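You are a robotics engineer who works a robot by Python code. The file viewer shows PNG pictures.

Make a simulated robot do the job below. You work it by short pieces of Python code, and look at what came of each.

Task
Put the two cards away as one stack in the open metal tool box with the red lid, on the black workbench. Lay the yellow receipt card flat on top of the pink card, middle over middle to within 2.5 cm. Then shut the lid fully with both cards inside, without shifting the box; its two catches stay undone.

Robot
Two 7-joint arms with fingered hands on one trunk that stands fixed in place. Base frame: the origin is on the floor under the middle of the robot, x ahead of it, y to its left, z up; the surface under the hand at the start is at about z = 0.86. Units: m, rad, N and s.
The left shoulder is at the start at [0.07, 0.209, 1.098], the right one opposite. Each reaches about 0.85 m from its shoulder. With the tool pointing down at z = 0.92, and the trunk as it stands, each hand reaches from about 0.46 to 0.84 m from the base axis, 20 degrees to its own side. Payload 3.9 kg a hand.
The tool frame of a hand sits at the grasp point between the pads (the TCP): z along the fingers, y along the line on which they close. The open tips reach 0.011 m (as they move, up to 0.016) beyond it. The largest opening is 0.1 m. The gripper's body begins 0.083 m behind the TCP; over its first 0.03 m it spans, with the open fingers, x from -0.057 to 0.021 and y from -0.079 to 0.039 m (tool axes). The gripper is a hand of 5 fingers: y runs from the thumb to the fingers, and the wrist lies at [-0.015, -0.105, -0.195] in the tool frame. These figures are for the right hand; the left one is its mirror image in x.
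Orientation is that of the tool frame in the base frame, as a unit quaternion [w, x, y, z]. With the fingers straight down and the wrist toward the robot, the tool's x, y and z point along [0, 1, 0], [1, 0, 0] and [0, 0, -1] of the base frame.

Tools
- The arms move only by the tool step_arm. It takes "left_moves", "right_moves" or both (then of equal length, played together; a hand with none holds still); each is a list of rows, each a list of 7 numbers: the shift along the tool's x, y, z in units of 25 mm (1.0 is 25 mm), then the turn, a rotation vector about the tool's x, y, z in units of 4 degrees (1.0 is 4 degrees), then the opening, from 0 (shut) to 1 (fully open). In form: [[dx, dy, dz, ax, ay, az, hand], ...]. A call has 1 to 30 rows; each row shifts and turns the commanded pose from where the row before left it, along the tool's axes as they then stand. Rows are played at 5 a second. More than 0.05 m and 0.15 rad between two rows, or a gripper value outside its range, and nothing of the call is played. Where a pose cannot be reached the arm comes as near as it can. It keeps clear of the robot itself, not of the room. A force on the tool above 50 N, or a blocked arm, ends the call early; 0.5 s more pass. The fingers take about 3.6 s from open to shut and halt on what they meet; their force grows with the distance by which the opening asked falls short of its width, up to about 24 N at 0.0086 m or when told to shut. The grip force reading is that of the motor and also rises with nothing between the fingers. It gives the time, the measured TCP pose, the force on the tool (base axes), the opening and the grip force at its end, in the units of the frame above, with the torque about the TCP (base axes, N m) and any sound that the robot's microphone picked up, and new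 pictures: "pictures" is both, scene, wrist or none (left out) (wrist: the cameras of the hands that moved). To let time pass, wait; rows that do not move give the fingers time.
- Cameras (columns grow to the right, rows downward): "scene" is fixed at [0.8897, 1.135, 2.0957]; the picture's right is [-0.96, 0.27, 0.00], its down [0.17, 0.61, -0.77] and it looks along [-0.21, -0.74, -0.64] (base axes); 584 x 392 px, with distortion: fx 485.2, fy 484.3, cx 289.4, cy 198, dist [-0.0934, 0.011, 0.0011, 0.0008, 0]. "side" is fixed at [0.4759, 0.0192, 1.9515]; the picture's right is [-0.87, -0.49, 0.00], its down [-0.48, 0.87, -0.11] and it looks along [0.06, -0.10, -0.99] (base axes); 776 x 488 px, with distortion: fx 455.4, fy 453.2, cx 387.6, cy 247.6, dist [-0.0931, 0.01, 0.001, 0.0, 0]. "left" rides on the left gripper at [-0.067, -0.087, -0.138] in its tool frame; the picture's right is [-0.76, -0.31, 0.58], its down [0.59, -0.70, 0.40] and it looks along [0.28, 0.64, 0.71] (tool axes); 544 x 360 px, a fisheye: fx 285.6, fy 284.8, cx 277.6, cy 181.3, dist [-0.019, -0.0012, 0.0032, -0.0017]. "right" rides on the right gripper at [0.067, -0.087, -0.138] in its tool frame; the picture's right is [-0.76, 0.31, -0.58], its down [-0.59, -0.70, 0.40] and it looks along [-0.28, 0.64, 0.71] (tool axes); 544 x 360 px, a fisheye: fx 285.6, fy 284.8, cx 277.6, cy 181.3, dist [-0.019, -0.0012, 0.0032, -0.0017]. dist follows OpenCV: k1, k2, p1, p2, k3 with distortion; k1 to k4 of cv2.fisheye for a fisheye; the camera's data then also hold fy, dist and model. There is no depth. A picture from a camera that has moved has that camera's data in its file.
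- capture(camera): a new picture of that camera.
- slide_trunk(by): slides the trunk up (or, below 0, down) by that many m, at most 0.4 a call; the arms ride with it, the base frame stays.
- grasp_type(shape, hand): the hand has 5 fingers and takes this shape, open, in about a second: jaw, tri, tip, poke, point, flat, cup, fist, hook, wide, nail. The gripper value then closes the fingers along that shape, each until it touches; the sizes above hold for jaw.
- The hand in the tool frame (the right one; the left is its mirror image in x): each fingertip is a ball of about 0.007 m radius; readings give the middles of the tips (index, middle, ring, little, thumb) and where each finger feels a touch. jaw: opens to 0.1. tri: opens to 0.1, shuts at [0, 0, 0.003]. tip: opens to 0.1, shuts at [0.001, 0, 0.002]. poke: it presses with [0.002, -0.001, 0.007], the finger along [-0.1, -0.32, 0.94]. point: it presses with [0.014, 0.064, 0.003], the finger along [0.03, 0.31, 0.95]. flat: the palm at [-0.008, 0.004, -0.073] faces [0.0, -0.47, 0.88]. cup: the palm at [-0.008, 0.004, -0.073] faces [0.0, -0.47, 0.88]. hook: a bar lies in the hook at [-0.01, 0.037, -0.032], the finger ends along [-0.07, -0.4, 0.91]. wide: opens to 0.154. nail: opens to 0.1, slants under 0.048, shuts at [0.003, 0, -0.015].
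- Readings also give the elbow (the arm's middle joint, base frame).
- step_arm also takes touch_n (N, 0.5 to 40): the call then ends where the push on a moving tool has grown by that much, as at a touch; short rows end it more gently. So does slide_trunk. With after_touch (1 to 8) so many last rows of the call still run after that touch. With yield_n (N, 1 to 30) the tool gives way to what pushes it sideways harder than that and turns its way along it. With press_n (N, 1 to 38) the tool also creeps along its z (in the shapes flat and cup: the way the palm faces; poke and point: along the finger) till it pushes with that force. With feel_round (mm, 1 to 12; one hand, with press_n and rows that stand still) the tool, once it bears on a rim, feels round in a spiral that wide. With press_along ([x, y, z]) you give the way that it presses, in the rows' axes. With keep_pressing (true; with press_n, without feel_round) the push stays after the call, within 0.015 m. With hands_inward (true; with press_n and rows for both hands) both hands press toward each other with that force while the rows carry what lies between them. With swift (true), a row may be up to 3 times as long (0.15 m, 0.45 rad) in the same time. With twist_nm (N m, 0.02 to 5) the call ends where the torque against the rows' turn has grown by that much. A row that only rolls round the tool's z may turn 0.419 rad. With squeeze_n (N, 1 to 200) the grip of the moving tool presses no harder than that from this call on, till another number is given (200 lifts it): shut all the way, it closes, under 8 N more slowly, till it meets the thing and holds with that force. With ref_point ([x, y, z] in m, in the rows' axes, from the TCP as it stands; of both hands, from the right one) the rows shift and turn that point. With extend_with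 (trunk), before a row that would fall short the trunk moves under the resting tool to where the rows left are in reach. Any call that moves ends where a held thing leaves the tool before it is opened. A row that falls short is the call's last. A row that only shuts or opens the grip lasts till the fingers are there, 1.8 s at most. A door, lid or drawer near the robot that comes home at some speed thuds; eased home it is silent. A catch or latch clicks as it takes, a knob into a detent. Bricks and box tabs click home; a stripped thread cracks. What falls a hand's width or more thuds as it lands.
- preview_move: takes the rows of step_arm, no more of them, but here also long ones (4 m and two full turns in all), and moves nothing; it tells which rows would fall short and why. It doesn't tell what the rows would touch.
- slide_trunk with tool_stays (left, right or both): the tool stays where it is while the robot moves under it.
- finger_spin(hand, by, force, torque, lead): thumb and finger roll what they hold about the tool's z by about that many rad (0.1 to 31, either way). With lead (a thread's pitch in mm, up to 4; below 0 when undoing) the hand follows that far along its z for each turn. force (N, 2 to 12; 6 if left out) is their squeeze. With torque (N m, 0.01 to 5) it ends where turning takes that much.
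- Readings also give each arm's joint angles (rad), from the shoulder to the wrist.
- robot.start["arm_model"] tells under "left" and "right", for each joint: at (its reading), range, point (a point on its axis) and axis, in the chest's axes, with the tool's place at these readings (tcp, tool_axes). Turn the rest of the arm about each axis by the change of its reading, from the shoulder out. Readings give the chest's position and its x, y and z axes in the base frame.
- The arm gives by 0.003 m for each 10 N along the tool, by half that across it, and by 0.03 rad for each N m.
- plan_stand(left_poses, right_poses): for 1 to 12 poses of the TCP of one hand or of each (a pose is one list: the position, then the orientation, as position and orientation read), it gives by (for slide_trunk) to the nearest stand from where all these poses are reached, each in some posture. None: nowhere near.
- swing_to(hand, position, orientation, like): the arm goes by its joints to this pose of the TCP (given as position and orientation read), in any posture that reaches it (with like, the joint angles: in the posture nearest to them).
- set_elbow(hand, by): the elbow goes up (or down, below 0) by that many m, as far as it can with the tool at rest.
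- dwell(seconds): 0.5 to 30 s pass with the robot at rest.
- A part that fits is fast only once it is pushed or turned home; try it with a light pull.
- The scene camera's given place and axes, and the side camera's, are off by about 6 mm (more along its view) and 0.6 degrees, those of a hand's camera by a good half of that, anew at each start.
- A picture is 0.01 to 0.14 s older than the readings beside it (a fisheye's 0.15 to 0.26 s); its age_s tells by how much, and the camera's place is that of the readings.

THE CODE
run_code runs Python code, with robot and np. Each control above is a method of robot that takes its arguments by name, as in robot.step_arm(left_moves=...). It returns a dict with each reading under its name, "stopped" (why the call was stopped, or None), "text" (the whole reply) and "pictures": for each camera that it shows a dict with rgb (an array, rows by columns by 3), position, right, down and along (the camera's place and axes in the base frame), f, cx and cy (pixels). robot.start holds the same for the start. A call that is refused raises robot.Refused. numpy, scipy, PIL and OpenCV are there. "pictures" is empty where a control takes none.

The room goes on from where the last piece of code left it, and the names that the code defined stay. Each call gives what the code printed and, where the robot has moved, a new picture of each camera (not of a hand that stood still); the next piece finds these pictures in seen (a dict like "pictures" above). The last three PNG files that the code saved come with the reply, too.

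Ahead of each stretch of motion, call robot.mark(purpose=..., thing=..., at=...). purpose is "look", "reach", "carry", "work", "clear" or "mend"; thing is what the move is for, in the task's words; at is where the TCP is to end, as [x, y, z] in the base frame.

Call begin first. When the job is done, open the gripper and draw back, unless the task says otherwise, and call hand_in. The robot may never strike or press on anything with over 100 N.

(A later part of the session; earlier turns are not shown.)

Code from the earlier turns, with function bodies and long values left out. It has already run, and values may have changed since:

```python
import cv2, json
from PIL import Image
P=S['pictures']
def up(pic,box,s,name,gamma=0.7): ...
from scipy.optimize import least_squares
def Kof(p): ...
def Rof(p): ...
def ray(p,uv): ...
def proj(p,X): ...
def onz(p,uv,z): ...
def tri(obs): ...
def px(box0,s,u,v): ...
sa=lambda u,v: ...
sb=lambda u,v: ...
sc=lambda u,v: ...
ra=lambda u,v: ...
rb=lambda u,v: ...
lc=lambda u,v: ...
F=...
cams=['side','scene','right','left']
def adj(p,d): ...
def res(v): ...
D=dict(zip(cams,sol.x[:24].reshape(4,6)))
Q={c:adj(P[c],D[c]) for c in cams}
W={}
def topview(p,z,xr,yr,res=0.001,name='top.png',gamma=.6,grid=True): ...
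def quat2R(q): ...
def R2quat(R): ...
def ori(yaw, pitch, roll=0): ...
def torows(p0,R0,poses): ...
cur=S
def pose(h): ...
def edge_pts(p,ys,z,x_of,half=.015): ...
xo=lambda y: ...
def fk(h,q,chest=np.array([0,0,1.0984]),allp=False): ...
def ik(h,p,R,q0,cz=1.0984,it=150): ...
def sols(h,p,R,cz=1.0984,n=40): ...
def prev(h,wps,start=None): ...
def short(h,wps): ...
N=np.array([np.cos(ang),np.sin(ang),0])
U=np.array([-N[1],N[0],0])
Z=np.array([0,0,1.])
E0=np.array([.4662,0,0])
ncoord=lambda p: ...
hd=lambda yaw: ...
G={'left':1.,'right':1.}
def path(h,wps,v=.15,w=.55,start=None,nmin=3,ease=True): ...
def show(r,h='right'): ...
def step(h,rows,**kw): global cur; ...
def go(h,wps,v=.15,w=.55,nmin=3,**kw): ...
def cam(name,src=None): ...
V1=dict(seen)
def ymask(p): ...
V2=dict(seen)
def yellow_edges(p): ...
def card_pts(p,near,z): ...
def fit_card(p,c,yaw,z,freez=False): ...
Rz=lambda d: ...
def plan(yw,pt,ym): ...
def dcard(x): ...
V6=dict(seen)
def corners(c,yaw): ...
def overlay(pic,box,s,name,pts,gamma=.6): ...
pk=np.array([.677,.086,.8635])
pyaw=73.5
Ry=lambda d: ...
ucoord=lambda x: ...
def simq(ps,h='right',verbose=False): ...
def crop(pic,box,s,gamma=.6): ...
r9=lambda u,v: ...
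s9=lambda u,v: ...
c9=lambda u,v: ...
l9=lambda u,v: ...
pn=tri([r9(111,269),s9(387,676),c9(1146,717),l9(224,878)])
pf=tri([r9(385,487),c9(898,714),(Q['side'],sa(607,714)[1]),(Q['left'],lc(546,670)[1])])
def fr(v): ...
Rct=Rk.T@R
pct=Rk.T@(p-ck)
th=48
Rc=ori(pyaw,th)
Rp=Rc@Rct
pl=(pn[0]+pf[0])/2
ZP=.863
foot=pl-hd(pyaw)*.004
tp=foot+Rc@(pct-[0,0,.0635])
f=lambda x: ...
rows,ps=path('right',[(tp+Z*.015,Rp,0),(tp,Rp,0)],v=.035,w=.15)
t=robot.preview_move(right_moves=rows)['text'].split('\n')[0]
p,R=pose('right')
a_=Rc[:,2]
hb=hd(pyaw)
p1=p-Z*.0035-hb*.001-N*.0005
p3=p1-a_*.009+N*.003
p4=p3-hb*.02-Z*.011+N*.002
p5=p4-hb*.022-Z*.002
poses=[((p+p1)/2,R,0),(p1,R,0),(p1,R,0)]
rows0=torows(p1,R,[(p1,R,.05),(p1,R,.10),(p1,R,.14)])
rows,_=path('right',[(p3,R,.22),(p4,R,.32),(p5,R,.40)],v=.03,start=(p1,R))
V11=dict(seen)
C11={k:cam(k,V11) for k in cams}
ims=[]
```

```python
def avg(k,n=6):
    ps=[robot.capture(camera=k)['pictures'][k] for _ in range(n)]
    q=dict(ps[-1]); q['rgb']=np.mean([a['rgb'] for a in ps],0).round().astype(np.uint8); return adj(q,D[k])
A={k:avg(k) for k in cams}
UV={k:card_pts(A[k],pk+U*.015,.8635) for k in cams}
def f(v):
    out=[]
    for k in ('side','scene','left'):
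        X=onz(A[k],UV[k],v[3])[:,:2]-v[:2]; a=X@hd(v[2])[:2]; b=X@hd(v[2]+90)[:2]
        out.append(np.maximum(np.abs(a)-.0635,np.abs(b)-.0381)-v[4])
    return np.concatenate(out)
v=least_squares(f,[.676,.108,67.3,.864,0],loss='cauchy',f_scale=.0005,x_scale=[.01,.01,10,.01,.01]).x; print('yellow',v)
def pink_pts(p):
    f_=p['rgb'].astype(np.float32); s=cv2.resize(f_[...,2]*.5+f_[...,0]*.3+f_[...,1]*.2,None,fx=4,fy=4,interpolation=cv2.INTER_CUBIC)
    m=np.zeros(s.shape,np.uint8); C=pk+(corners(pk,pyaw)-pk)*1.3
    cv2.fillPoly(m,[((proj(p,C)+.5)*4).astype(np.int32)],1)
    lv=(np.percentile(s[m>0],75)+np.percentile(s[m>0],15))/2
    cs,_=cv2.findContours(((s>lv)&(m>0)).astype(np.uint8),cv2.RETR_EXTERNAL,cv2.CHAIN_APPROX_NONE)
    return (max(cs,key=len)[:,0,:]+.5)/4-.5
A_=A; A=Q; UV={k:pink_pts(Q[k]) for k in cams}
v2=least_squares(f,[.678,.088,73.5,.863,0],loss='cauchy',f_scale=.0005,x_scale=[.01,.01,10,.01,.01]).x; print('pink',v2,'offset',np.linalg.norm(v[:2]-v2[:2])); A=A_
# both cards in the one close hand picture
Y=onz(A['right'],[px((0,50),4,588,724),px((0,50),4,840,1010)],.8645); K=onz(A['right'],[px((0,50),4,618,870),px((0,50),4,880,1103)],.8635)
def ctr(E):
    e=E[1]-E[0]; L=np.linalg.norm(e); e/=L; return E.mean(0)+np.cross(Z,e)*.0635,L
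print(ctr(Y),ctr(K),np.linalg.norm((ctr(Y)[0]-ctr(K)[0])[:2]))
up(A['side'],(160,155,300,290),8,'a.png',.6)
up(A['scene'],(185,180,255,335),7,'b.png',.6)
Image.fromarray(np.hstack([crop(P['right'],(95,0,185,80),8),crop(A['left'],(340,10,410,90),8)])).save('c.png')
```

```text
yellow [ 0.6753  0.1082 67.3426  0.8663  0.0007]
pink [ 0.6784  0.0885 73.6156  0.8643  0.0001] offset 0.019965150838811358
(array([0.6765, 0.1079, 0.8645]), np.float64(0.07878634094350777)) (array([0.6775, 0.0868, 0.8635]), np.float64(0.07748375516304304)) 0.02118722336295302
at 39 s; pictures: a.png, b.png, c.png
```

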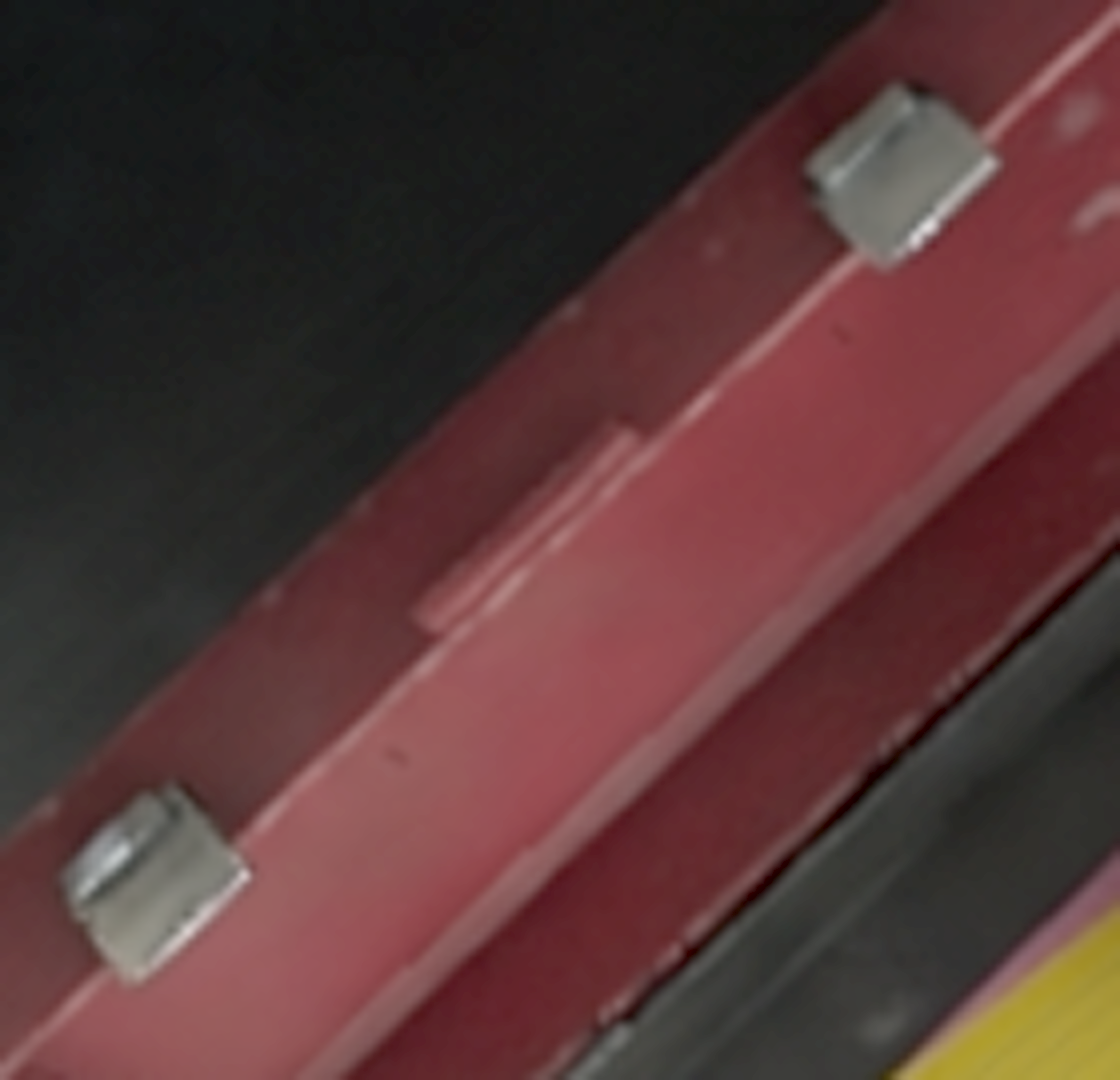

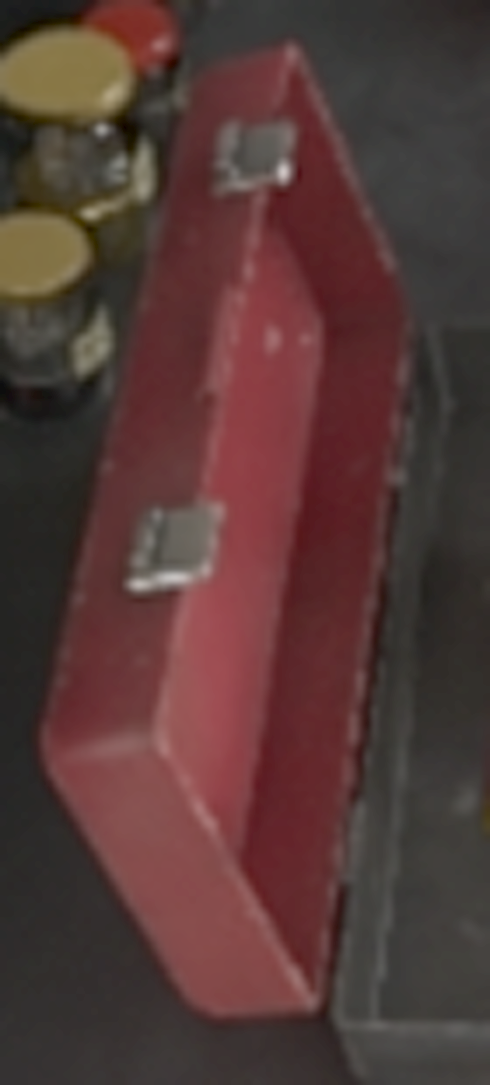

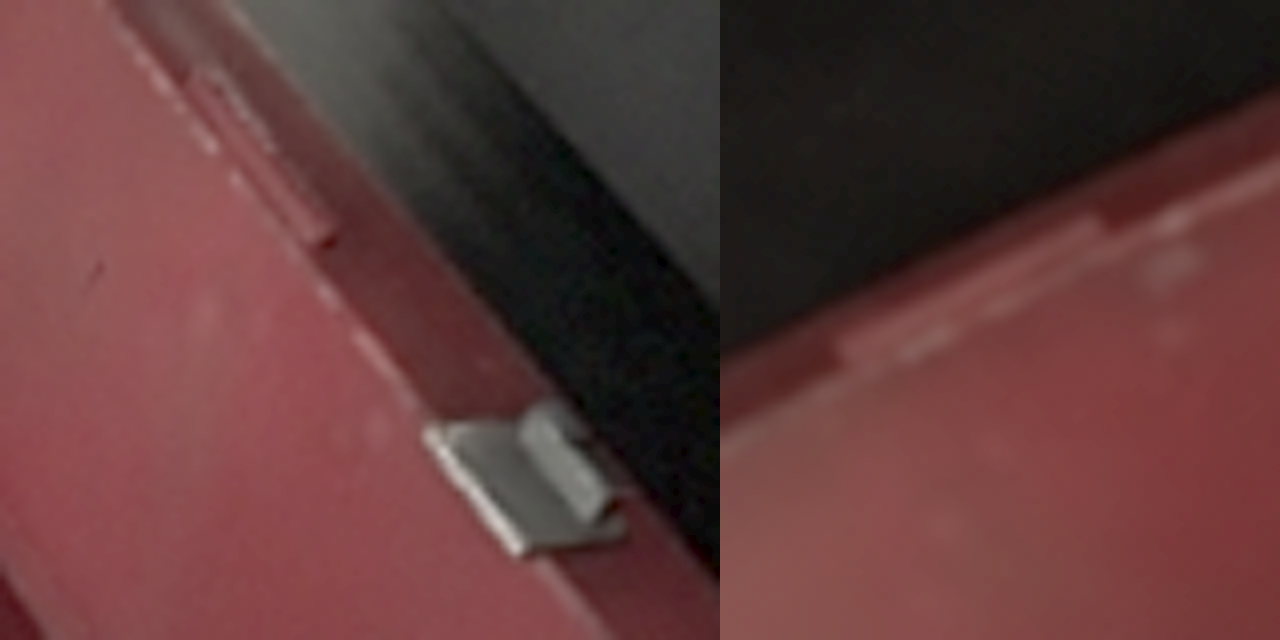

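```python
HN,HZ=.276,.910
def Lp(phi,rho,w,u):
    c,s=np.cos(np.radians(phi)),np.sin(np.radians(phi))
    return E0+N*(HN-rho*c+w*s)+U*u+Z*(HZ+rho*s+w*c)
def Linv(X,phi=105):
    c,s=np.cos(np.radians(phi)),np.sin(np.radians(phi)); n=ncoord(X)-HN; z=X[2]-HZ
    return np.round([-n*c+z*s,n*s+z*c,ucoord(X)],4)
s1=lambda u,v:(A['side'],px((160,155),8,u,v)); l1=lambda u,v:(A['left'],px((340,10),8,u-720,v)); r1=lambda u,v:(Q['right'],px((95,0),8,u,v)); c1_=lambda u,v:(A['scene'],px((185,180),7,u,v))
for nm,o in {'lip right outer':[s1(627,432),l1(1097,220),r1(333,240),c1_(226,288)],'lip left outer':[s1(420,620),l1(835,348),r1(203,78),c1_(204,386)],'lip right base':[s1(643,443),l1(1108,240),r1(316,250)],'keeper':[s1(1000,165),c1_(294,122),r1(522,556)],'mark1':[s1(841,334),(Q['right'],ra(711,410)[1]),(Q['left'],lc(641,245)[1])],'mark2':[s1(396,757),(Q['right'],ra(535,170)[1]),(Q['left'],lc(369,377)[1])]}.items():
    X,r_=tri(o); print(nm,Linv(X),np.abs(r_).max())
for k in W:
    if k[:3]=='lid': print(k,Linv(W[k]))
pts=[(np.array([Lp(105,rho,w,u) for rho,w in((.19,0),(.2,.003)) for u in(.11,.143,.176)]),(0,255,255))]
overlay(cam('right',V1),(440,0,544,80),10,'a.png',pts)
overlay(cam('right',V6),(90,170,190,230),11,'b.png',pts)
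overlay(cam('right',V2),(440,0,544,80),10,'c.png',pts)
```

```text
lip right outer [0.1948 0.0044 0.1104] 0.7
lip left outer [0.197  0.0032 0.1774] 1.2
lip right base [0.1903 0.0026 0.1108] 0.6
keeper [ 0.1957 -0.0141  0.0013] 0.2
mark1 [0.0989 0.0493 0.0619] 0.3
mark2 [0.0982 0.0495 0.2276] 0.2
lid_topleft [ 0.1847 -0.0006  0.3607]
lid_topright [ 0.1874 -0.0017 -0.0716]
lid_botleft [ 0.0083 -0.0012  0.3597]
lid_botright [ 0.0081 -0.0006 -0.0739]
lid_topleft_back [0.1894 0.0432 0.3567]
lid_topright_back [ 0.1873  0.0458 -0.069 ]
lidspot1 [ 0.0553  0.0499 -0.0144]
lidspot2 [ 0.0962  0.05   -0.0256]
at 39 s; pictures: a.png, b.png, c.png
```

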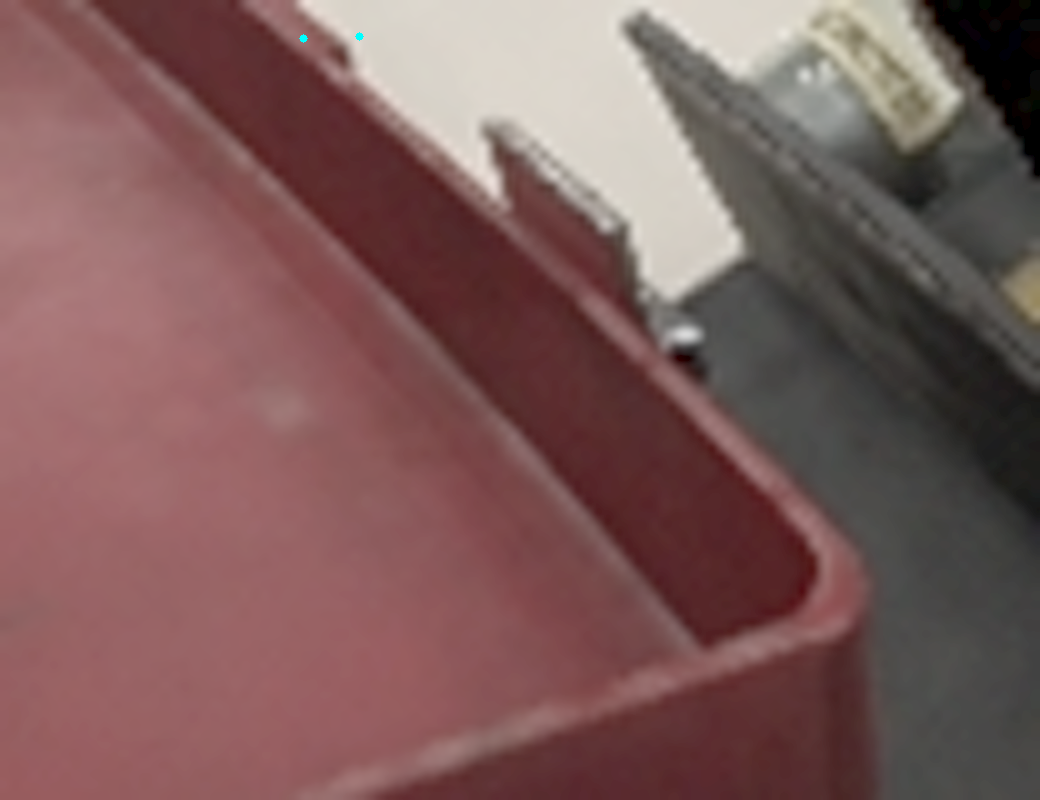

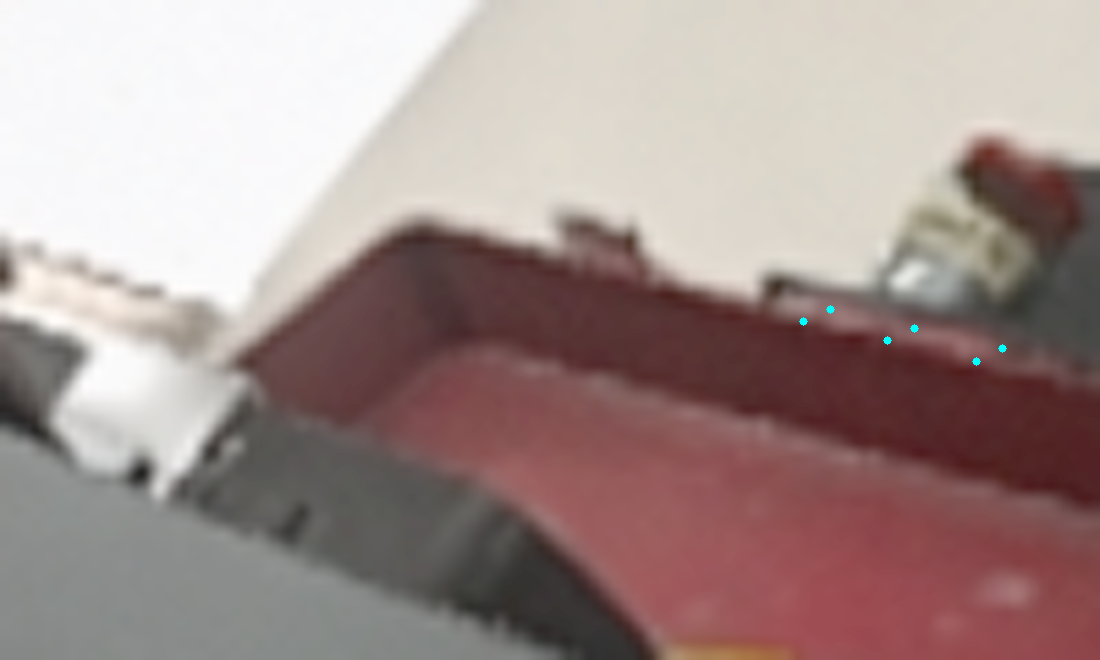

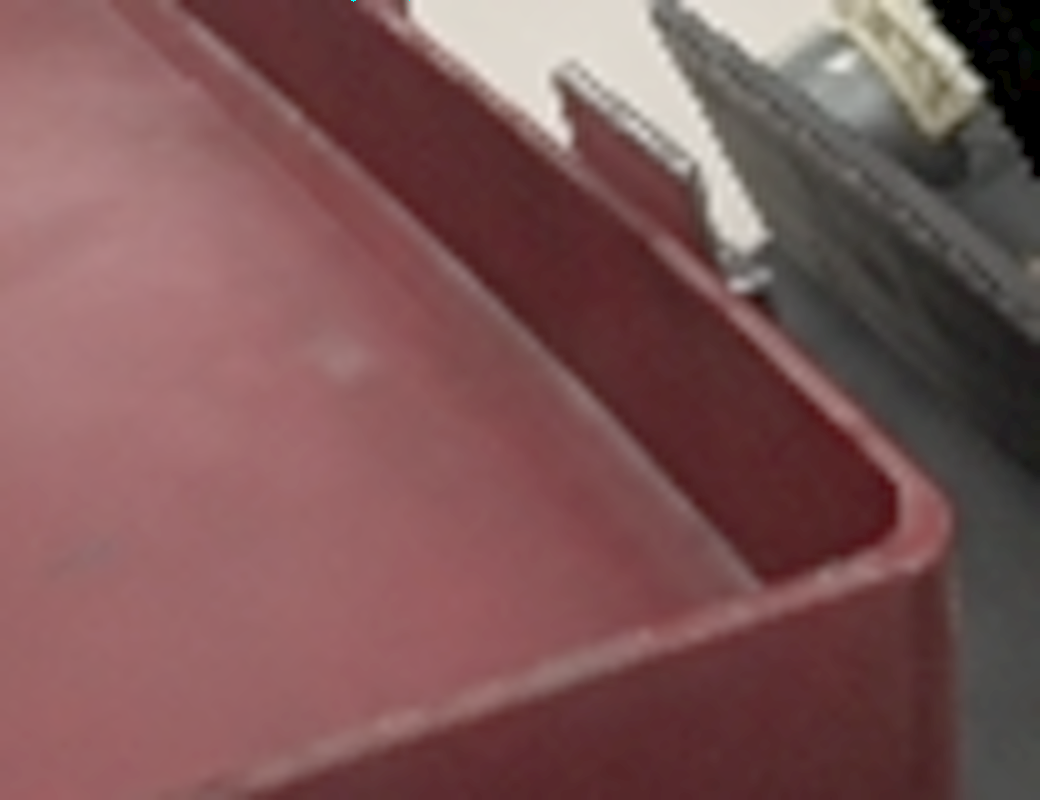

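```python
p,R=pose('right')
best=None
for yw2,pt2 in((40,70),(50,65),(30,80),(45,55)):
    end=np.array([.49,-.22,1.09])
    w=[(p+Z*.06-U*.03-N*.01,R,.4),(end,ori(yw2,pt2),.4)]
    rows,ps=path('right',w,v=.17,w=.5)
    t=robot.preview_move(right_moves=rows)['text'].split('\n')[0]; print(yw2,pt2,len(rows),t,simq(ps))
    if best is None and t.startswith('every'): best=rows
robot.mark(purpose='clear',thing='yellow receipt card',at=[float(a) for a in end])
r=step('right',best)
```

```text
40 70 13 every row is in reach ('minq6 0.42 maxdq 0.14 err 0.000', array([ 1.58,  1.55,  2.01,  2.13, -0.95, -1.11,  0.21]), array([ 0.1 , -0.5 ,  1.11]))
50 65 13 every row is in reach ('minq6 0.42 maxdq 0.10 err 0.000', array([ 1.44,  1.57,  2.08,  2.06, -0.7 , -1.04, -0.16]), array([ 0.1 , -0.5 ,  1.11]))
30 80 14 every row is in reach ('minq6 0.42 maxdq 0.18 err 0.000', array([ 1.73,  1.42,  1.92,  2.11, -1.05, -1.41,  0.63]), array([ 0.14, -0.49,  1.12]))
45 55 13 every row is in reach ('minq6 0.42 maxdq 0.13 err 0.000', array([ 1.31,  1.72,  2.11,  2.18, -0.67, -0.69, -0.37]), array([ 0.06, -0.5 ,  1.12]))
time_s: 41.6
right_position: [0.49, -0.2214, 1.0911]
right_orientation: [0.074, 0.417, 0.893, 0.156]
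right_force: [-0.2, -0.2, 0.9]
right_moment: [-0.04, -0.06, -0.02]
right_gripper_width: 0.0397
right_finger_force: 0.0
right_shape: jaw
right_fingertips: [[0.0057, 0.0272, 0.0049], [-0.0116, 0.0265, 0.0039], [-0.0281, 0.0267, 0.0011], [-0.0419, 0.0287, -0.0126], [-0.0009, -0.0277, 0.0037]]
right_joint angles: [1.614, 1.552, 1.962, 2.126, -0.949, -1.108, 0.208]
right_elbow: [0.1005, -0.4975, 1.1122]
right joints allow a turn about the tool's z of: [1.745, -4.538]
trunk travel left (down, up): [-0.74, 0.1]
chest position: [0.0008, -0.0005, 1.0996]
stopped None
at 42 s; pictures: scene, right, side
```

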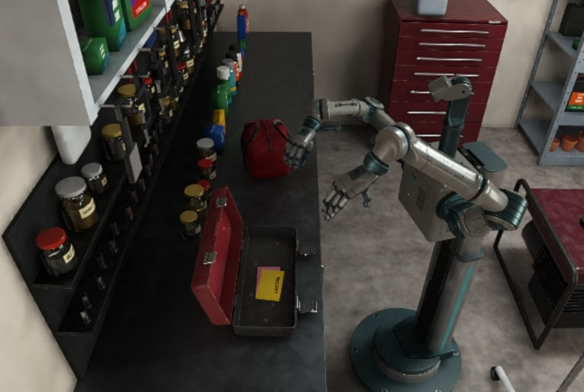

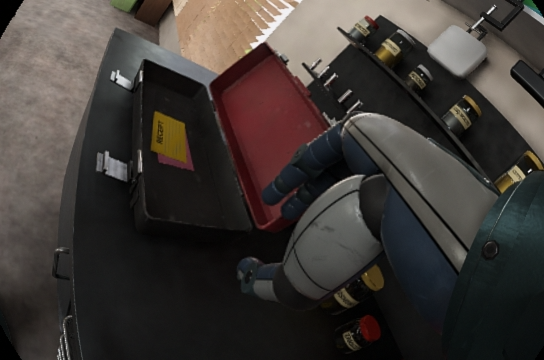

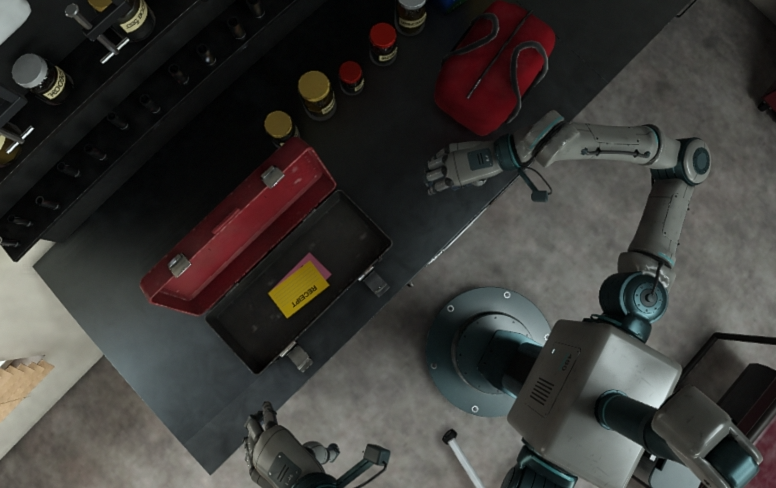

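```python
A={k:avg(k) for k in cams}; A12=A
UV={k:card_pts(A[k],pk+U*.015,.8635) for k in cams}
v=least_squares(f,[.676,.108,67.3,.864,0],loss='cauchy',f_scale=.0005,x_scale=[.01,.01,10,.01,.01]).x; print('yellow',v,'offset',np.linalg.norm(v[:2]-v2[:2]))
UL=.135; LY=-16.4
def by_finger(phi,beta,rho,w,g):
    R=ori(LY,beta); return (Lp(phi,rho,w,UL)-R@[0,g*.05+.0075,.004],R,g)
def by_thumb(phi,beta,rho,w,g):
    R=ori(LY,beta); return (Lp(phi,rho,w,UL)-R@[0,-(g*.05+.0095),.003],R,g)
def tips2(ps_,phi):
    p,R,g=ps_; return Linv(p+R@[0,g*.05+.0075,.004],phi)[:2],Linv(p+R@[0,-(g*.05+.0095),.003],phi)[:2]
for b0 in(62,66,70,74):
    app=[by_finger(105,b0+4,.235,.066,1.),by_finger(105,b0,.179,.076,1.)]
    arc=[by_finger(90,b0+8,.178,.064,.8),by_finger(75,84,.176,.061,.62),by_thumb(60,76,.191,-.009,.62),by_thumb(40,58,.191,-.009,.64),by_thumb(20,42,.191,-.009,.66),by_thumb(10,35,.192,-.009,.68),by_thumb(0,28,.2,-.009,.7)]
    print(b0,short('left',app+arc))
for a,ph in zip(app+arc,(105,105,90,75,60,40,20,10,0)): print(ph,a[0],tips2(a,ph))
b0=66
app=[by_finger(105,b0+4,.235,.066,1.),by_finger(105,b0,.179,.076,1.)]
arc[0]=by_finger(90,b0+8,.178,.064,.8)
rows,ps=path('left',app+arc,v=.15,w=.5); print(simq(ps,'left',True))
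```

```text
yellow [ 0.6754  0.1083 67.5463  0.8665  0.0006] offset 0.019999948401389633
62 left hand would fall short: row 8, 9 (row 8: joint 3, 5 at its end (1 is at the shoulder); short by 0.024 m and 0.105 rad; another posture of the arm reaches the last pose; with extend_with the robot looks for a place from which the rows are in reach)
66 left hand would fall short: row 1, 8, 9 (row 1: the arm is stretched; short by 0.022 m and 0.017 rad; another posture of the arm reaches the last pose; with extend_with the robot looks for a place from which the rows are in reach)
70 left hand would fall short: row 1, 2, 8, 9 (row 1: the arm is stretched; short by 0.043 m and 0.035 rad; another posture of the arm reaches the last pose; with extend_with the robot looks for a place from which the rows are in reach)
74 left hand would fall short: row 1, 2, 3, 8, 9 (row 1: the arm is stretched; short by 0.065 m and 0.052 rad; another posture of the arm reaches the last pose; with extend_with the robot looks for a place from which the rows are in reach)
105 [0.8338 0.0325 1.1119] (array([0.235, 0.066]), array([ 0.1828, -0.0387]))
105 [0.8299 0.0337 1.0512] (array([0.179, 0.076]), array([ 0.1196, -0.0248]))
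90 [0.7848 0.0469 1.0854] (array([0.178, 0.064]), array([ 0.1655, -0.0322]))
75 [0.7448 0.0587 1.0957] (array([0.176, 0.061]), array([ 0.1893, -0.0169]))
60 [0.707  0.0699 1.0836] (array([0.1683, 0.0667]), array([ 0.191, -0.009]))
40 [0.6554 0.085  1.0504] (array([0.165 , 0.0677]), array([ 0.191, -0.009]))
20 [0.6191 0.0957 1.0005] (array([0.159 , 0.0676]), array([ 0.191, -0.009]))
10 [0.6078 0.0991 0.9718] (array([0.1552, 0.0676]), array([ 0.192, -0.009]))
0 [0.5947 0.1029 0.9417] (array([0.1583, 0.0673]), array([ 0.2  , -0.009]))
[[ 2.96  0.78  0.8   1.49 -0.52 -1.73  1.01]
 [ 2.92  0.75  0.82  1.46 -0.52 -1.7   0.99]
 [ 2.83  0.68  0.85  1.37 -0.54 -1.65  0.94]
 [ 2.71  0.58  0.89  1.24 -0.55 -1.58  0.87]
 [ 2.6   0.48  0.93  1.09 -0.56 -1.52  0.8 ]
 [ 2.5   0.38  0.96  0.93 -0.56 -1.48  0.74]
 [ 2.39  0.27  0.98  0.76 -0.56 -1.45  0.66]
 [ 2.29  0.16  1.01  0.55 -0.55 -1.45  0.58]
 [ 2.15 -0.02  1.04  0.2  -0.52 -1.48  0.45]
 [ 2.21  0.03  0.76  0.41 -0.31 -1.27  0.42]
 [ 2.21 -0.03  0.51  0.41 -0.07 -1.16  0.33]
 [ 2.19 -0.09  0.27  0.41  0.16 -1.06  0.25]
 [ 2.17 -0.17 -0.03  0.41  0.46 -0.99  0.15]
 [ 2.12 -0.26 -0.37  0.41  0.84 -0.94  0.05]
 [ 2.05 -0.32 -0.62  0.41  1.12 -0.91 -0.03]
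 [ 2.   -0.34 -0.73  0.41  1.26 -0.86 -0.09]
 [ 1.96 -0.35 -0.77  0.41  1.34 -0.81 -0.15]
 [ 1.93 -0.36 -0.73  0.46  1.38 -0.7  -0.29]
 [ 1.98 -0.39 -0.62  0.63  1.42 -0.58 -0.49]
 [ 2.05 -0.39 -0.53  0.7   1.34 -0.59 -0.49]
 [ 2.14 -0.39 -0.48  0.77  1.27 -0.65 -0.44]
 [ 2.21 -0.39 -0.44  0.82  1.21 -0.72 -0.37]
 [ 2.23 -0.39 -0.45  0.81  1.18 -0.83 -0.28]
 [ 2.23 -0.38 -0.47  0.76  1.15 -0.96 -0.17]
 [ 2.28 -0.39 -0.46  0.82  1.15 -1.01 -0.17]
 [ 2.51 -0.36 -0.21  1.19  1.05 -0.71 -0.42]
 [ 2.66 -0.28 -0.05  1.47  1.14 -0.43 -0.79]
 [ 2.71 -0.    0.18  1.66  1.2  -0.08 -1.29]
 [ 2.58  0.45  0.52  1.81  0.75  0.38 -1.5 ]
 [ 2.5   0.64  0.63  1.94  0.36  0.58 -1.4 ]
 [ 2.4   0.76  0.68  2.05  0.03  0.74 -1.33]
 [ 2.29  0.85  0.7   2.13 -0.27  0.89 -1.27]
 [ 2.17  0.89  0.71  2.16 -0.56  1.04 -1.22]
 [ 2.04  0.91  0.7   2.16 -0.84  1.2  -1.18]
 [ 1.95  0.9   0.69  2.15 -1.02  1.32 -1.17]
 [ 1.91  0.89  0.69  2.14 -1.1   1.38 -1.16]]
('minq6 0.08 maxdq 0.50 err 0.029', array([ 1.91,  0.89,  0.69,  2.14, -1.1 ,  1.38, -1.16]), array([0.26, 0.42, 1.14]))
at 42 s; pictures: scene, side
```

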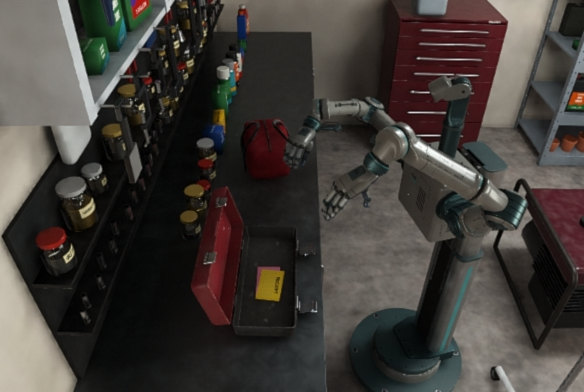

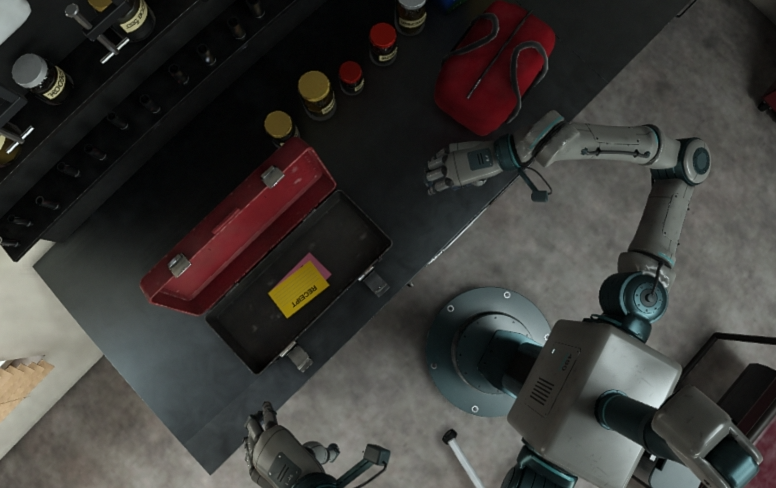

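```python
def by_finger(phi,beta,rho,w,g,yaw=LY,u=None):
    R=ori(yaw,beta); return (Lp(phi,rho,w,u or UL)-R@[0,g*.05+.0075,.004],R,g)
def by_thumb(phi,beta,rho,w,g,yaw=LY,u=None):
    R=ori(yaw,beta); return (Lp(phi,rho,w,u or UL)-R@[0,-(g*.05+.0095),.003],R,g)
def side(a,deg,thumb=True):
    # lean the hand about its thumb-finger line
    return (a[0],a[1]@Ry(deg),a[2])
UL=.145
app=[by_finger(105,60,.228,.060,1.),by_finger(105,62,.180,.076,1.)]
for le in(0,-12,-25,12,25):
  for be in(30,38,46):
    arc=[by_finger(90,72,.178,.064,.8),by_finger(75,82,.176,.061,.62),side(by_thumb(60,76,.191,-.009,.62),le*.3),side(by_thumb(40,55+(be-28)*.5,.191,-.009,.64),le*.7),side(by_thumb(20,be+11,.191,-.009,.66),le),side(by_thumb(10,be+5,.192,-.009,.68),le),side(by_thumb(0,be,.2,-.009,.7),le),side(by_thumb(0,be,.225,-.012,.7),le)]
    rows,ps=path('left',app+arc,v=.15,w=.5)
    print(le,be,short('left',app+arc)[:130],simq(ps,'left'))
```

```text
0 30 left hand would fall short: row 8, 9, 10 (row 8: joint 3, 5 at its end (1 is at the shoulder); short by 0.027 m and 0.087 rad; ano ('minq6 0.41 maxdq 1.59 err 0.080', array([ 0.44,  0.98,  2.56,  2.21, -2.85, -0.73,  1.15]), array([0.17, 0.44, 0.95]))
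0 38 left hand would fall short: row 9, 10 (row 9: joint 3, 5 at its end (1 is at the shoulder); short by 0.032 m and 0.087 rad; anothe ('minq6 0.41 maxdq 1.69 err 0.044', array([ 0.41,  0.97,  2.56,  2.22, -2.85, -0.79,  1.16]), array([0.16, 0.44, 0.95]))
0 46 left hand would fall short: row 10 (row 10: joint 3, 5 at its end (1 is at the shoulder); short by 0.01 m and 0.017 rad; another p ('minq6 0.41 maxdq 1.69 err 0.009', array([ 0.38,  0.93,  2.56,  2.22, -2.85, -0.85,  1.16]), array([0.16, 0.43, 0.94]))
-12 30 left hand would fall short: row 8, 9, 10 (row 8: joint 3, 5 at its end (1 is at the shoulder); short by 0.015 m and 0.052 rad; ano ('minq6 0.20 maxdq 1.04 err 0.062', array([ 0.4 ,  1.02,  2.56,  2.04, -2.85, -0.21,  0.97]), array([0.16, 0.44, 0.96]))
-12 38 left hand would fall short: row 9, 10 (row 9: joint 3, 5 at its end (1 is at the shoulder); short by 0.017 m and 0.052 rad; anothe ('minq6 0.37 maxdq 1.08 err 0.031', array([ 0.39,  1.04,  2.56,  2.12, -2.85, -0.41,  1.12]), array([0.15, 0.45, 0.96]))
-12 46 every row is in reach ('minq6 0.36 maxdq 1.05 err 0.000', array([ 0.39,  1.06,  2.53,  2.16, -2.85, -0.51,  1.22]), array([0.15, 0.45, 0.96]))
-25 30 left hand would fall short: row 9 (row 9: joint 3, 5 at its end (1 is at the shoulder); short by 0.023 m and 0.07 rad; another pos ('minq6 0.06 maxdq 0.84 err 0.000', array([ 0.25,  1.09,  2.56,  2.03, -2.02,  0.24, -0.01]), array([0.13, 0.46, 0.96]))
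-25 38 left hand would fall short: row 10 (row 10: joint 3, 5 at its end (1 is at the shoulder); short by 0.01 m and 0.017 rad; another p ('minq6 0.02 maxdq 0.70 err 0.009', array([ 0.34,  1.08,  2.56,  2.02, -2.85, -0.02,  1.06]), array([0.14, 0.46, 0.97]))
-25 46 every row is in reach ('minq6 0.14 maxdq 0.64 err 0.000', array([ 0.57,  1.18,  2.32,  2.04, -2.85, -0.14,  1.29]), array([0.16, 0.47, 1.  ]))
12 30 left hand would fall short: row 10 (row 10: joint 5, 7 at its end (1 is at the shoulder); short by 0.009 m and 0.017 rad; another  ('minq6 0.41 maxdq 0.51 err 0.009', array([ 2.16,  0.52,  0.43,  2.24, -2.85, -1.85,  2.99]), array([0.3 , 0.34, 1.22]))
12 38 every row is in reach ('minq6 0.41 maxdq 0.49 err 0.000', array([ 2.28,  0.49,  0.38,  2.25, -2.85, -1.62,  2.92]), array([0.29, 0.33, 1.25]))
12 46 every row is in reach ('minq6 0.41 maxdq 0.42 err 0.000', array([ 2.24,  0.68,  0.53,  2.24, -2.85, -1.36,  2.56]), array([0.27, 0.38, 1.22]))
25 30 every row is in reach ('minq6 0.41 maxdq 0.35 err 0.000', array([ 2.03,  0.5 ,  0.57,  2.2 , -2.61, -2.11,  2.91]), array([0.31, 0.33, 1.19]))
25 38 every row is in reach ('minq6 0.41 maxdq 0.36 err 0.000', array([ 2.16,  0.44,  0.53,  2.22, -2.53, -1.89,  2.81]), array([0.31, 0.32, 1.23]))
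25 46 every row is in reach ('minq6 0.41 maxdq 0.37 err 0.000', array([ 2.27,  0.38,  0.5 ,  2.21, -2.47, -1.66,  2.69]), array([0.3 , 0.3 , 1.25]))
at 42 s; pictures: scene, side
```

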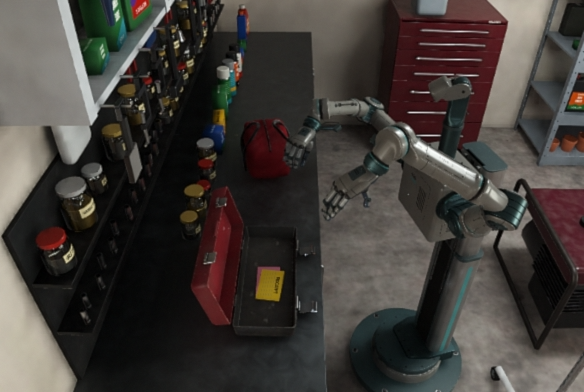

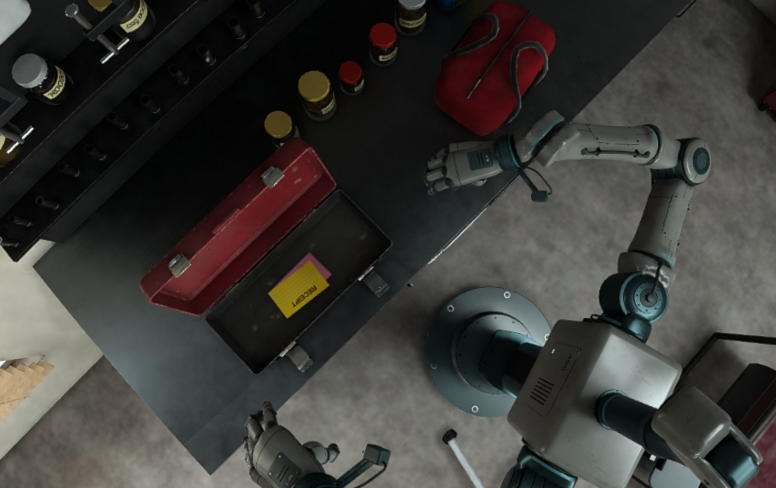

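```python
app=[by_finger(105,60,.222,.062,1.),by_finger(105,63,.183,.073,.96)]
robot.mark(purpose='reach',thing='red lid of the tool box',at=[float(a) for a in app[1][0]])
mid=(app[0][0]-N*.08+Z*.065+U*.02,ori(-13,66),1.)
rows,ps=path('left',[mid,app[0]],v=.17,w=.5)
t=robot.preview_move(left_moves=rows)['text'].split('\n')[0]; print(len(rows),t)
if t.startswith('every'):
    r=step('left',rows)
    p,R=pose('left'); print(p-app[0][0],[Linv(x) for x in p+np.array(cur['left_fingertips'])@R.T])
```

```text
16 every row is in reach
time_s: 45.3
left_position: [0.8356, 0.0442, 1.0821]
left_orientation: [0.206, 0.774, 0.579, 0.154]
left_force: [0.6, 0.5, 0.2]
left_moment: [0.01, -0.02, -0.01]
left_gripper_width: 0.0998
left_finger_force: 0.0
left_shape: jaw
left_fingertips: [[-0.0059, 0.0555, 0.0003], [0.0111, 0.0575, 0.0044], [0.0282, 0.0583, 0.0005], [0.0429, 0.0542, -0.0208], [0.0002, -0.0574, 0.0028]]
left_joint angles: [1.908, 0.183, 1.114, 0.71, -1.293, -0.515, 0.525]
left_elbow: [0.3465, 0.2352, 1.1811]
left joints allow a turn about the tool's z of: [0.0, 0.0]
trunk travel left (down, up): [-0.74, 0.1]
chest position: [0.0003, -0.0007, 1.0962]
stopped None
[ 0.0008  0.0015 -0.001 ] [array([0.2222, 0.0587, 0.1408]), array([0.2207, 0.063 , 0.1578]), array([0.224 , 0.0608, 0.1749]), array([0.2362, 0.0429, 0.1896]), array([ 0.1409, -0.0197,  0.1469])]
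at 45 s; pictures: scene, left, side
```

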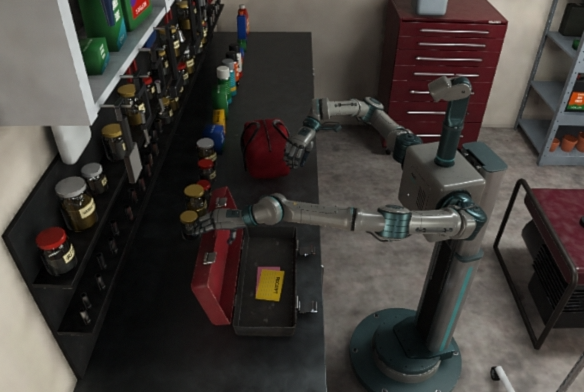

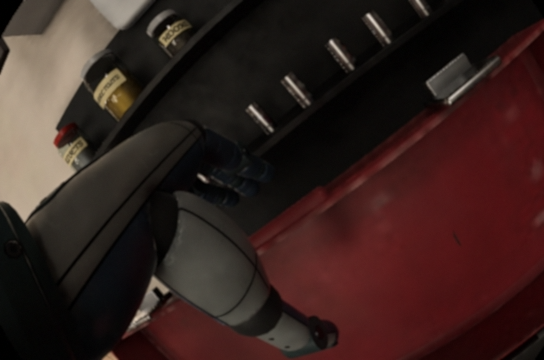

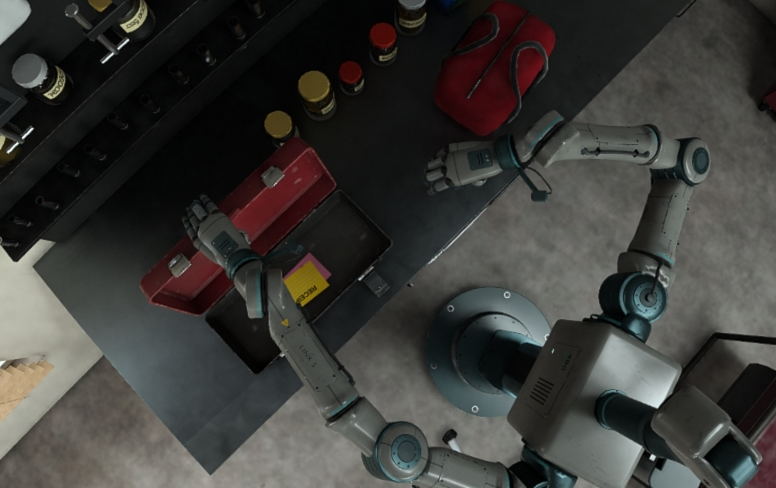

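```python
A={k:avg(k,4) for k in cams}; A13=A
p,R=pose('left'); tips=p+np.array(cur['left_fingertips'])@R.T
def lidpts(phi): return [(np.array([Lp(phi,.19,0,u) for u in np.arange(-.06,.36,.02)]),(0,255,255)),(np.array([Lp(phi,.19,.05,u) for u in np.arange(-.06,.36,.02)]),(255,255,0)),(np.array([Lp(phi,.196,.003,u) for u in (.11,.177)]),(255,255,255))]
overlay(A['left'],(180,40,544,360),3,'a.png',lidpts(105)+[(tips,(0,255,0))],.5)
overlay(A['scene'],(180,180,290,280),9,'b.png',lidpts(105)+[(tips,(0,255,0))],.6)
overlay(A['right'],(180,0,380,180),5,'c.png',lidpts(105)+[(tips,(0,255,0))],.6)
```

```text
at 45 s; pictures: a.png, b.png, c.png
```

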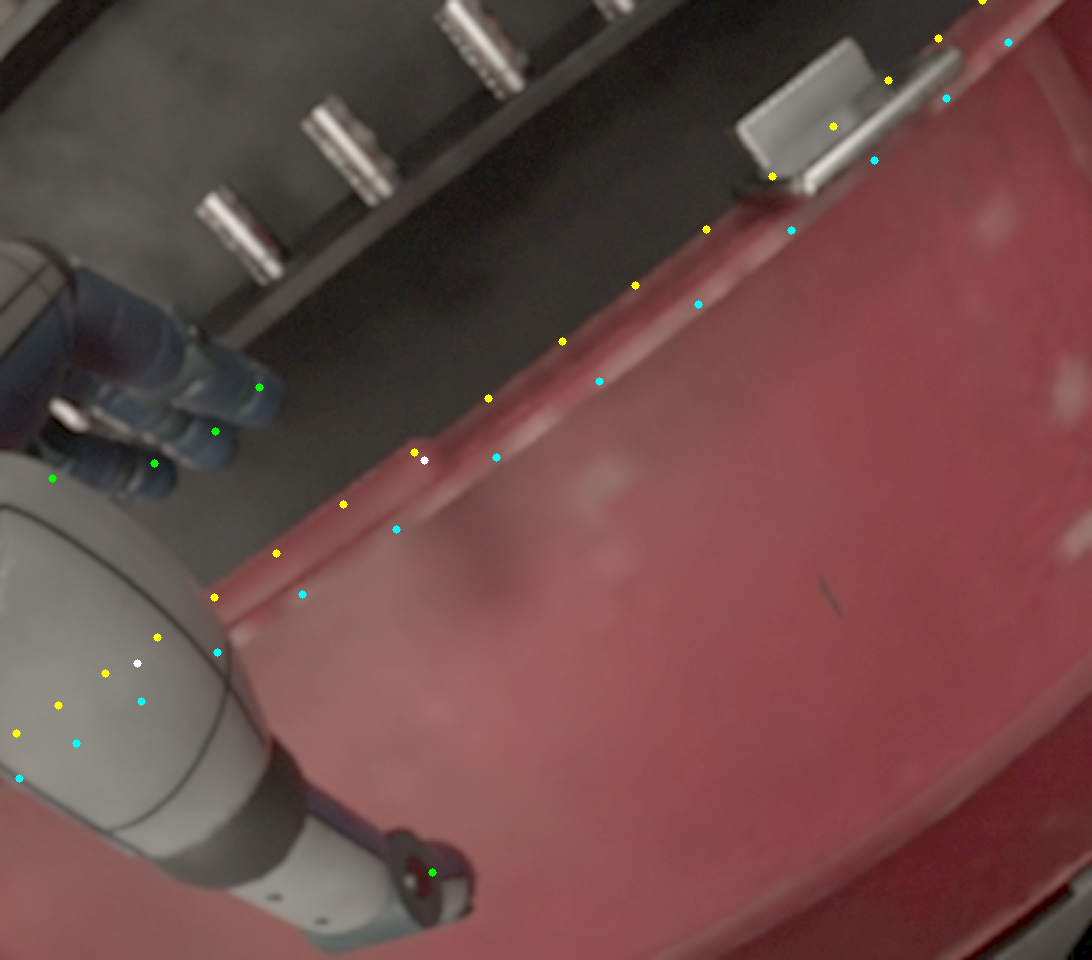

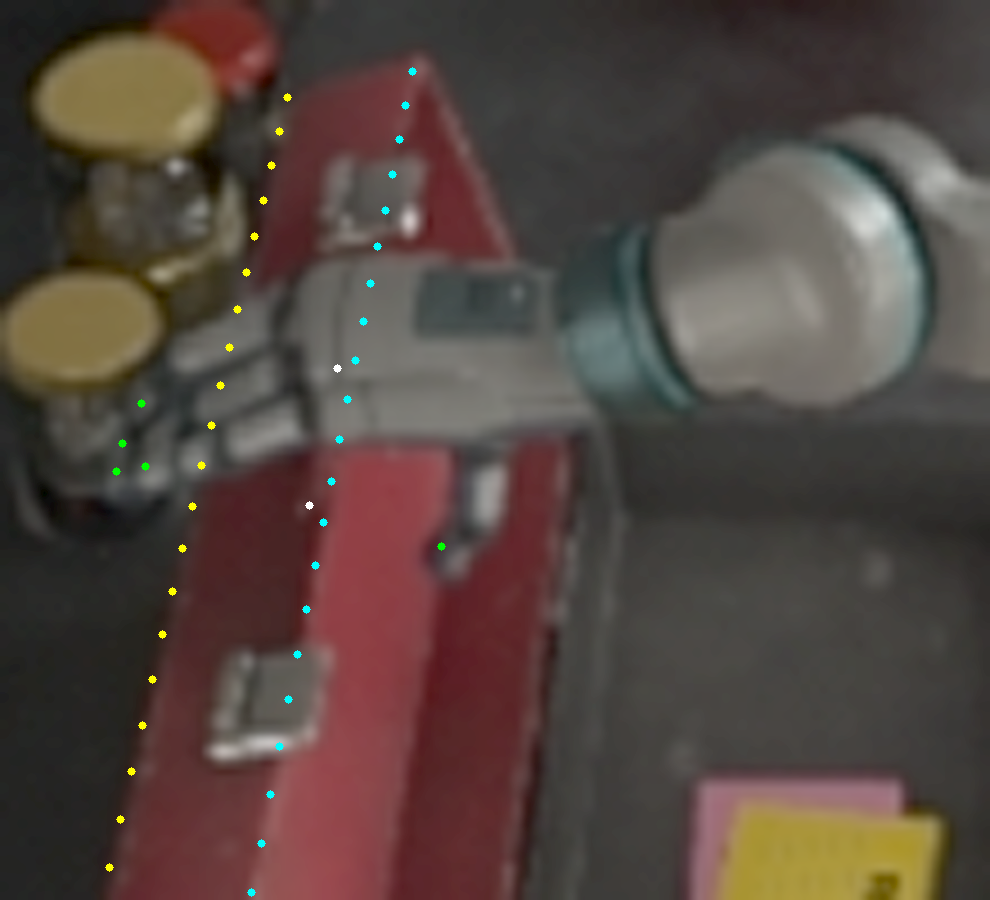

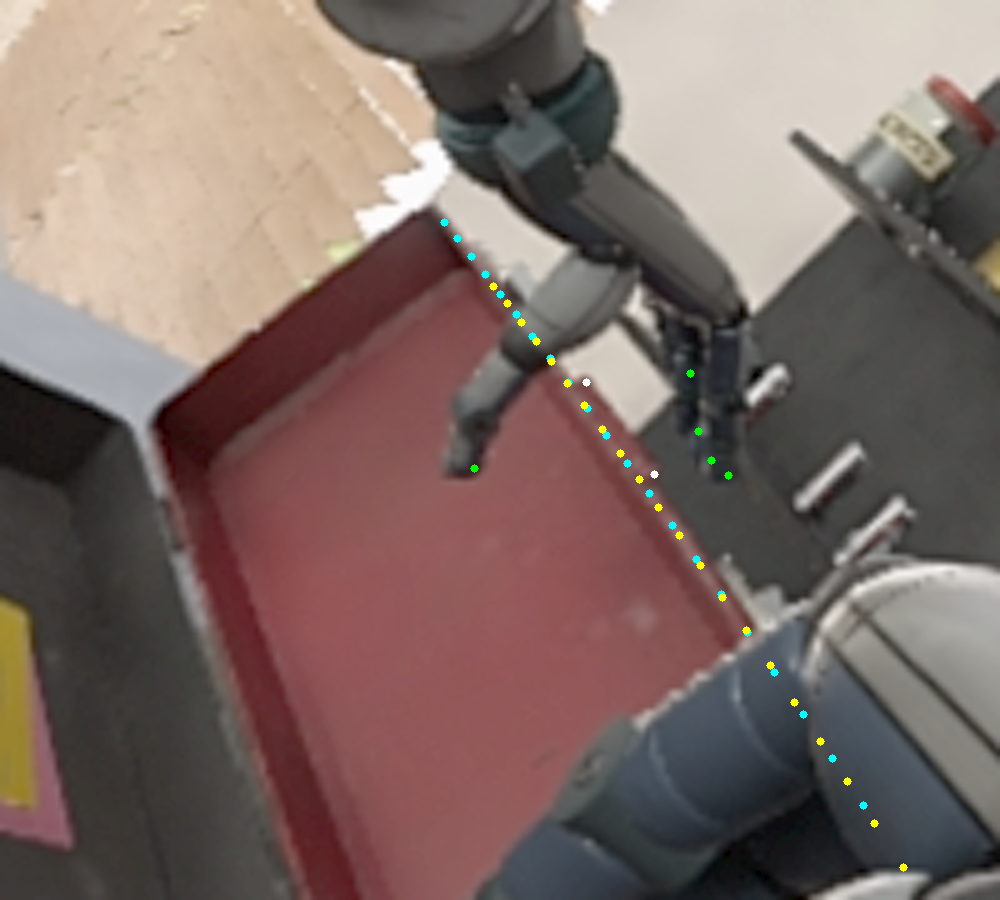

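```python
w=[app[1],by_finger(97,68,.180,.066,.86),by_finger(88,74,.178,.063,.74),by_finger(77,83,.176,.061,.60)]
rows,ps=path('left',w,v=.04,w=.3)
print([tips2(a,ph) for a,ph in zip(w,(105,97,88,77))])
t=robot.preview_move(left_moves=rows)['text'].split('\n')[0]; print(len(rows),t)
if t.startswith('every'):
    robot.mark(purpose='work',thing='red lid of the tool box',at=[float(a) for a in by_thumb(0,40,.2,-.009,.75)[0]])
    r=step('left',rows,touch_n=8)
    p,R=pose('left'); print(p-w[-1][0],[Linv(x,77) for x in p+np.array(cur['left_fingertips'])@R.T])
```

```text
[(array([0.183, 0.073]), array([ 0.1081, -0.0116])), (array([0.18 , 0.066]), array([ 0.1309, -0.0246])), (array([0.178, 0.063]), array([ 0.157 , -0.0255])), (array([0.176, 0.061]), array([ 0.185 , -0.0155]))]
19 every row is in reach
time_s: 51.2
left_position: [0.7572, 0.0641, 1.0946]
left_orientation: [0.053, 0.799, 0.597, 0.039]
left_force: [-0.1, -0.3, 0.1]
left_moment: [0.01, -0.01, -0.04]
left_gripper_width: 0.0605
left_finger_force: 0.1
left_shape: jaw
left_fingertips: [[-0.0063, 0.038, 0.0044], [0.0105, 0.037, 0.0037], [0.0269, 0.0374, -0.001], [0.0426, 0.038, -0.0138], [0.0006, -0.0365, 0.003]]
left_touch: [-, [0.0114, 0.0312, 0.0052], -, -, -]
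left_joint angles: [2.03, 0.241, 1.189, 0.791, -0.953, -1.108, 0.555]
left_elbow: [0.3335, 0.2472, 1.2126]
left joints allow a turn about the tool's z of: [0.349, -0.873]
trunk travel left (down, up): [-0.74, 0.1]
chest position: [0.0003, -0.0009, 1.0957]
stopped None
[ 0.0024 -0.0021 -0.    ] [array([0.1752, 0.0644, 0.1373]), array([0.176 , 0.0635, 0.1541]), array([0.1806, 0.0643, 0.1705]), array([0.1933, 0.0662, 0.1862]), array([ 0.1837, -0.0096,  0.1443])]
at 51 s; pictures: scene, left, side
```

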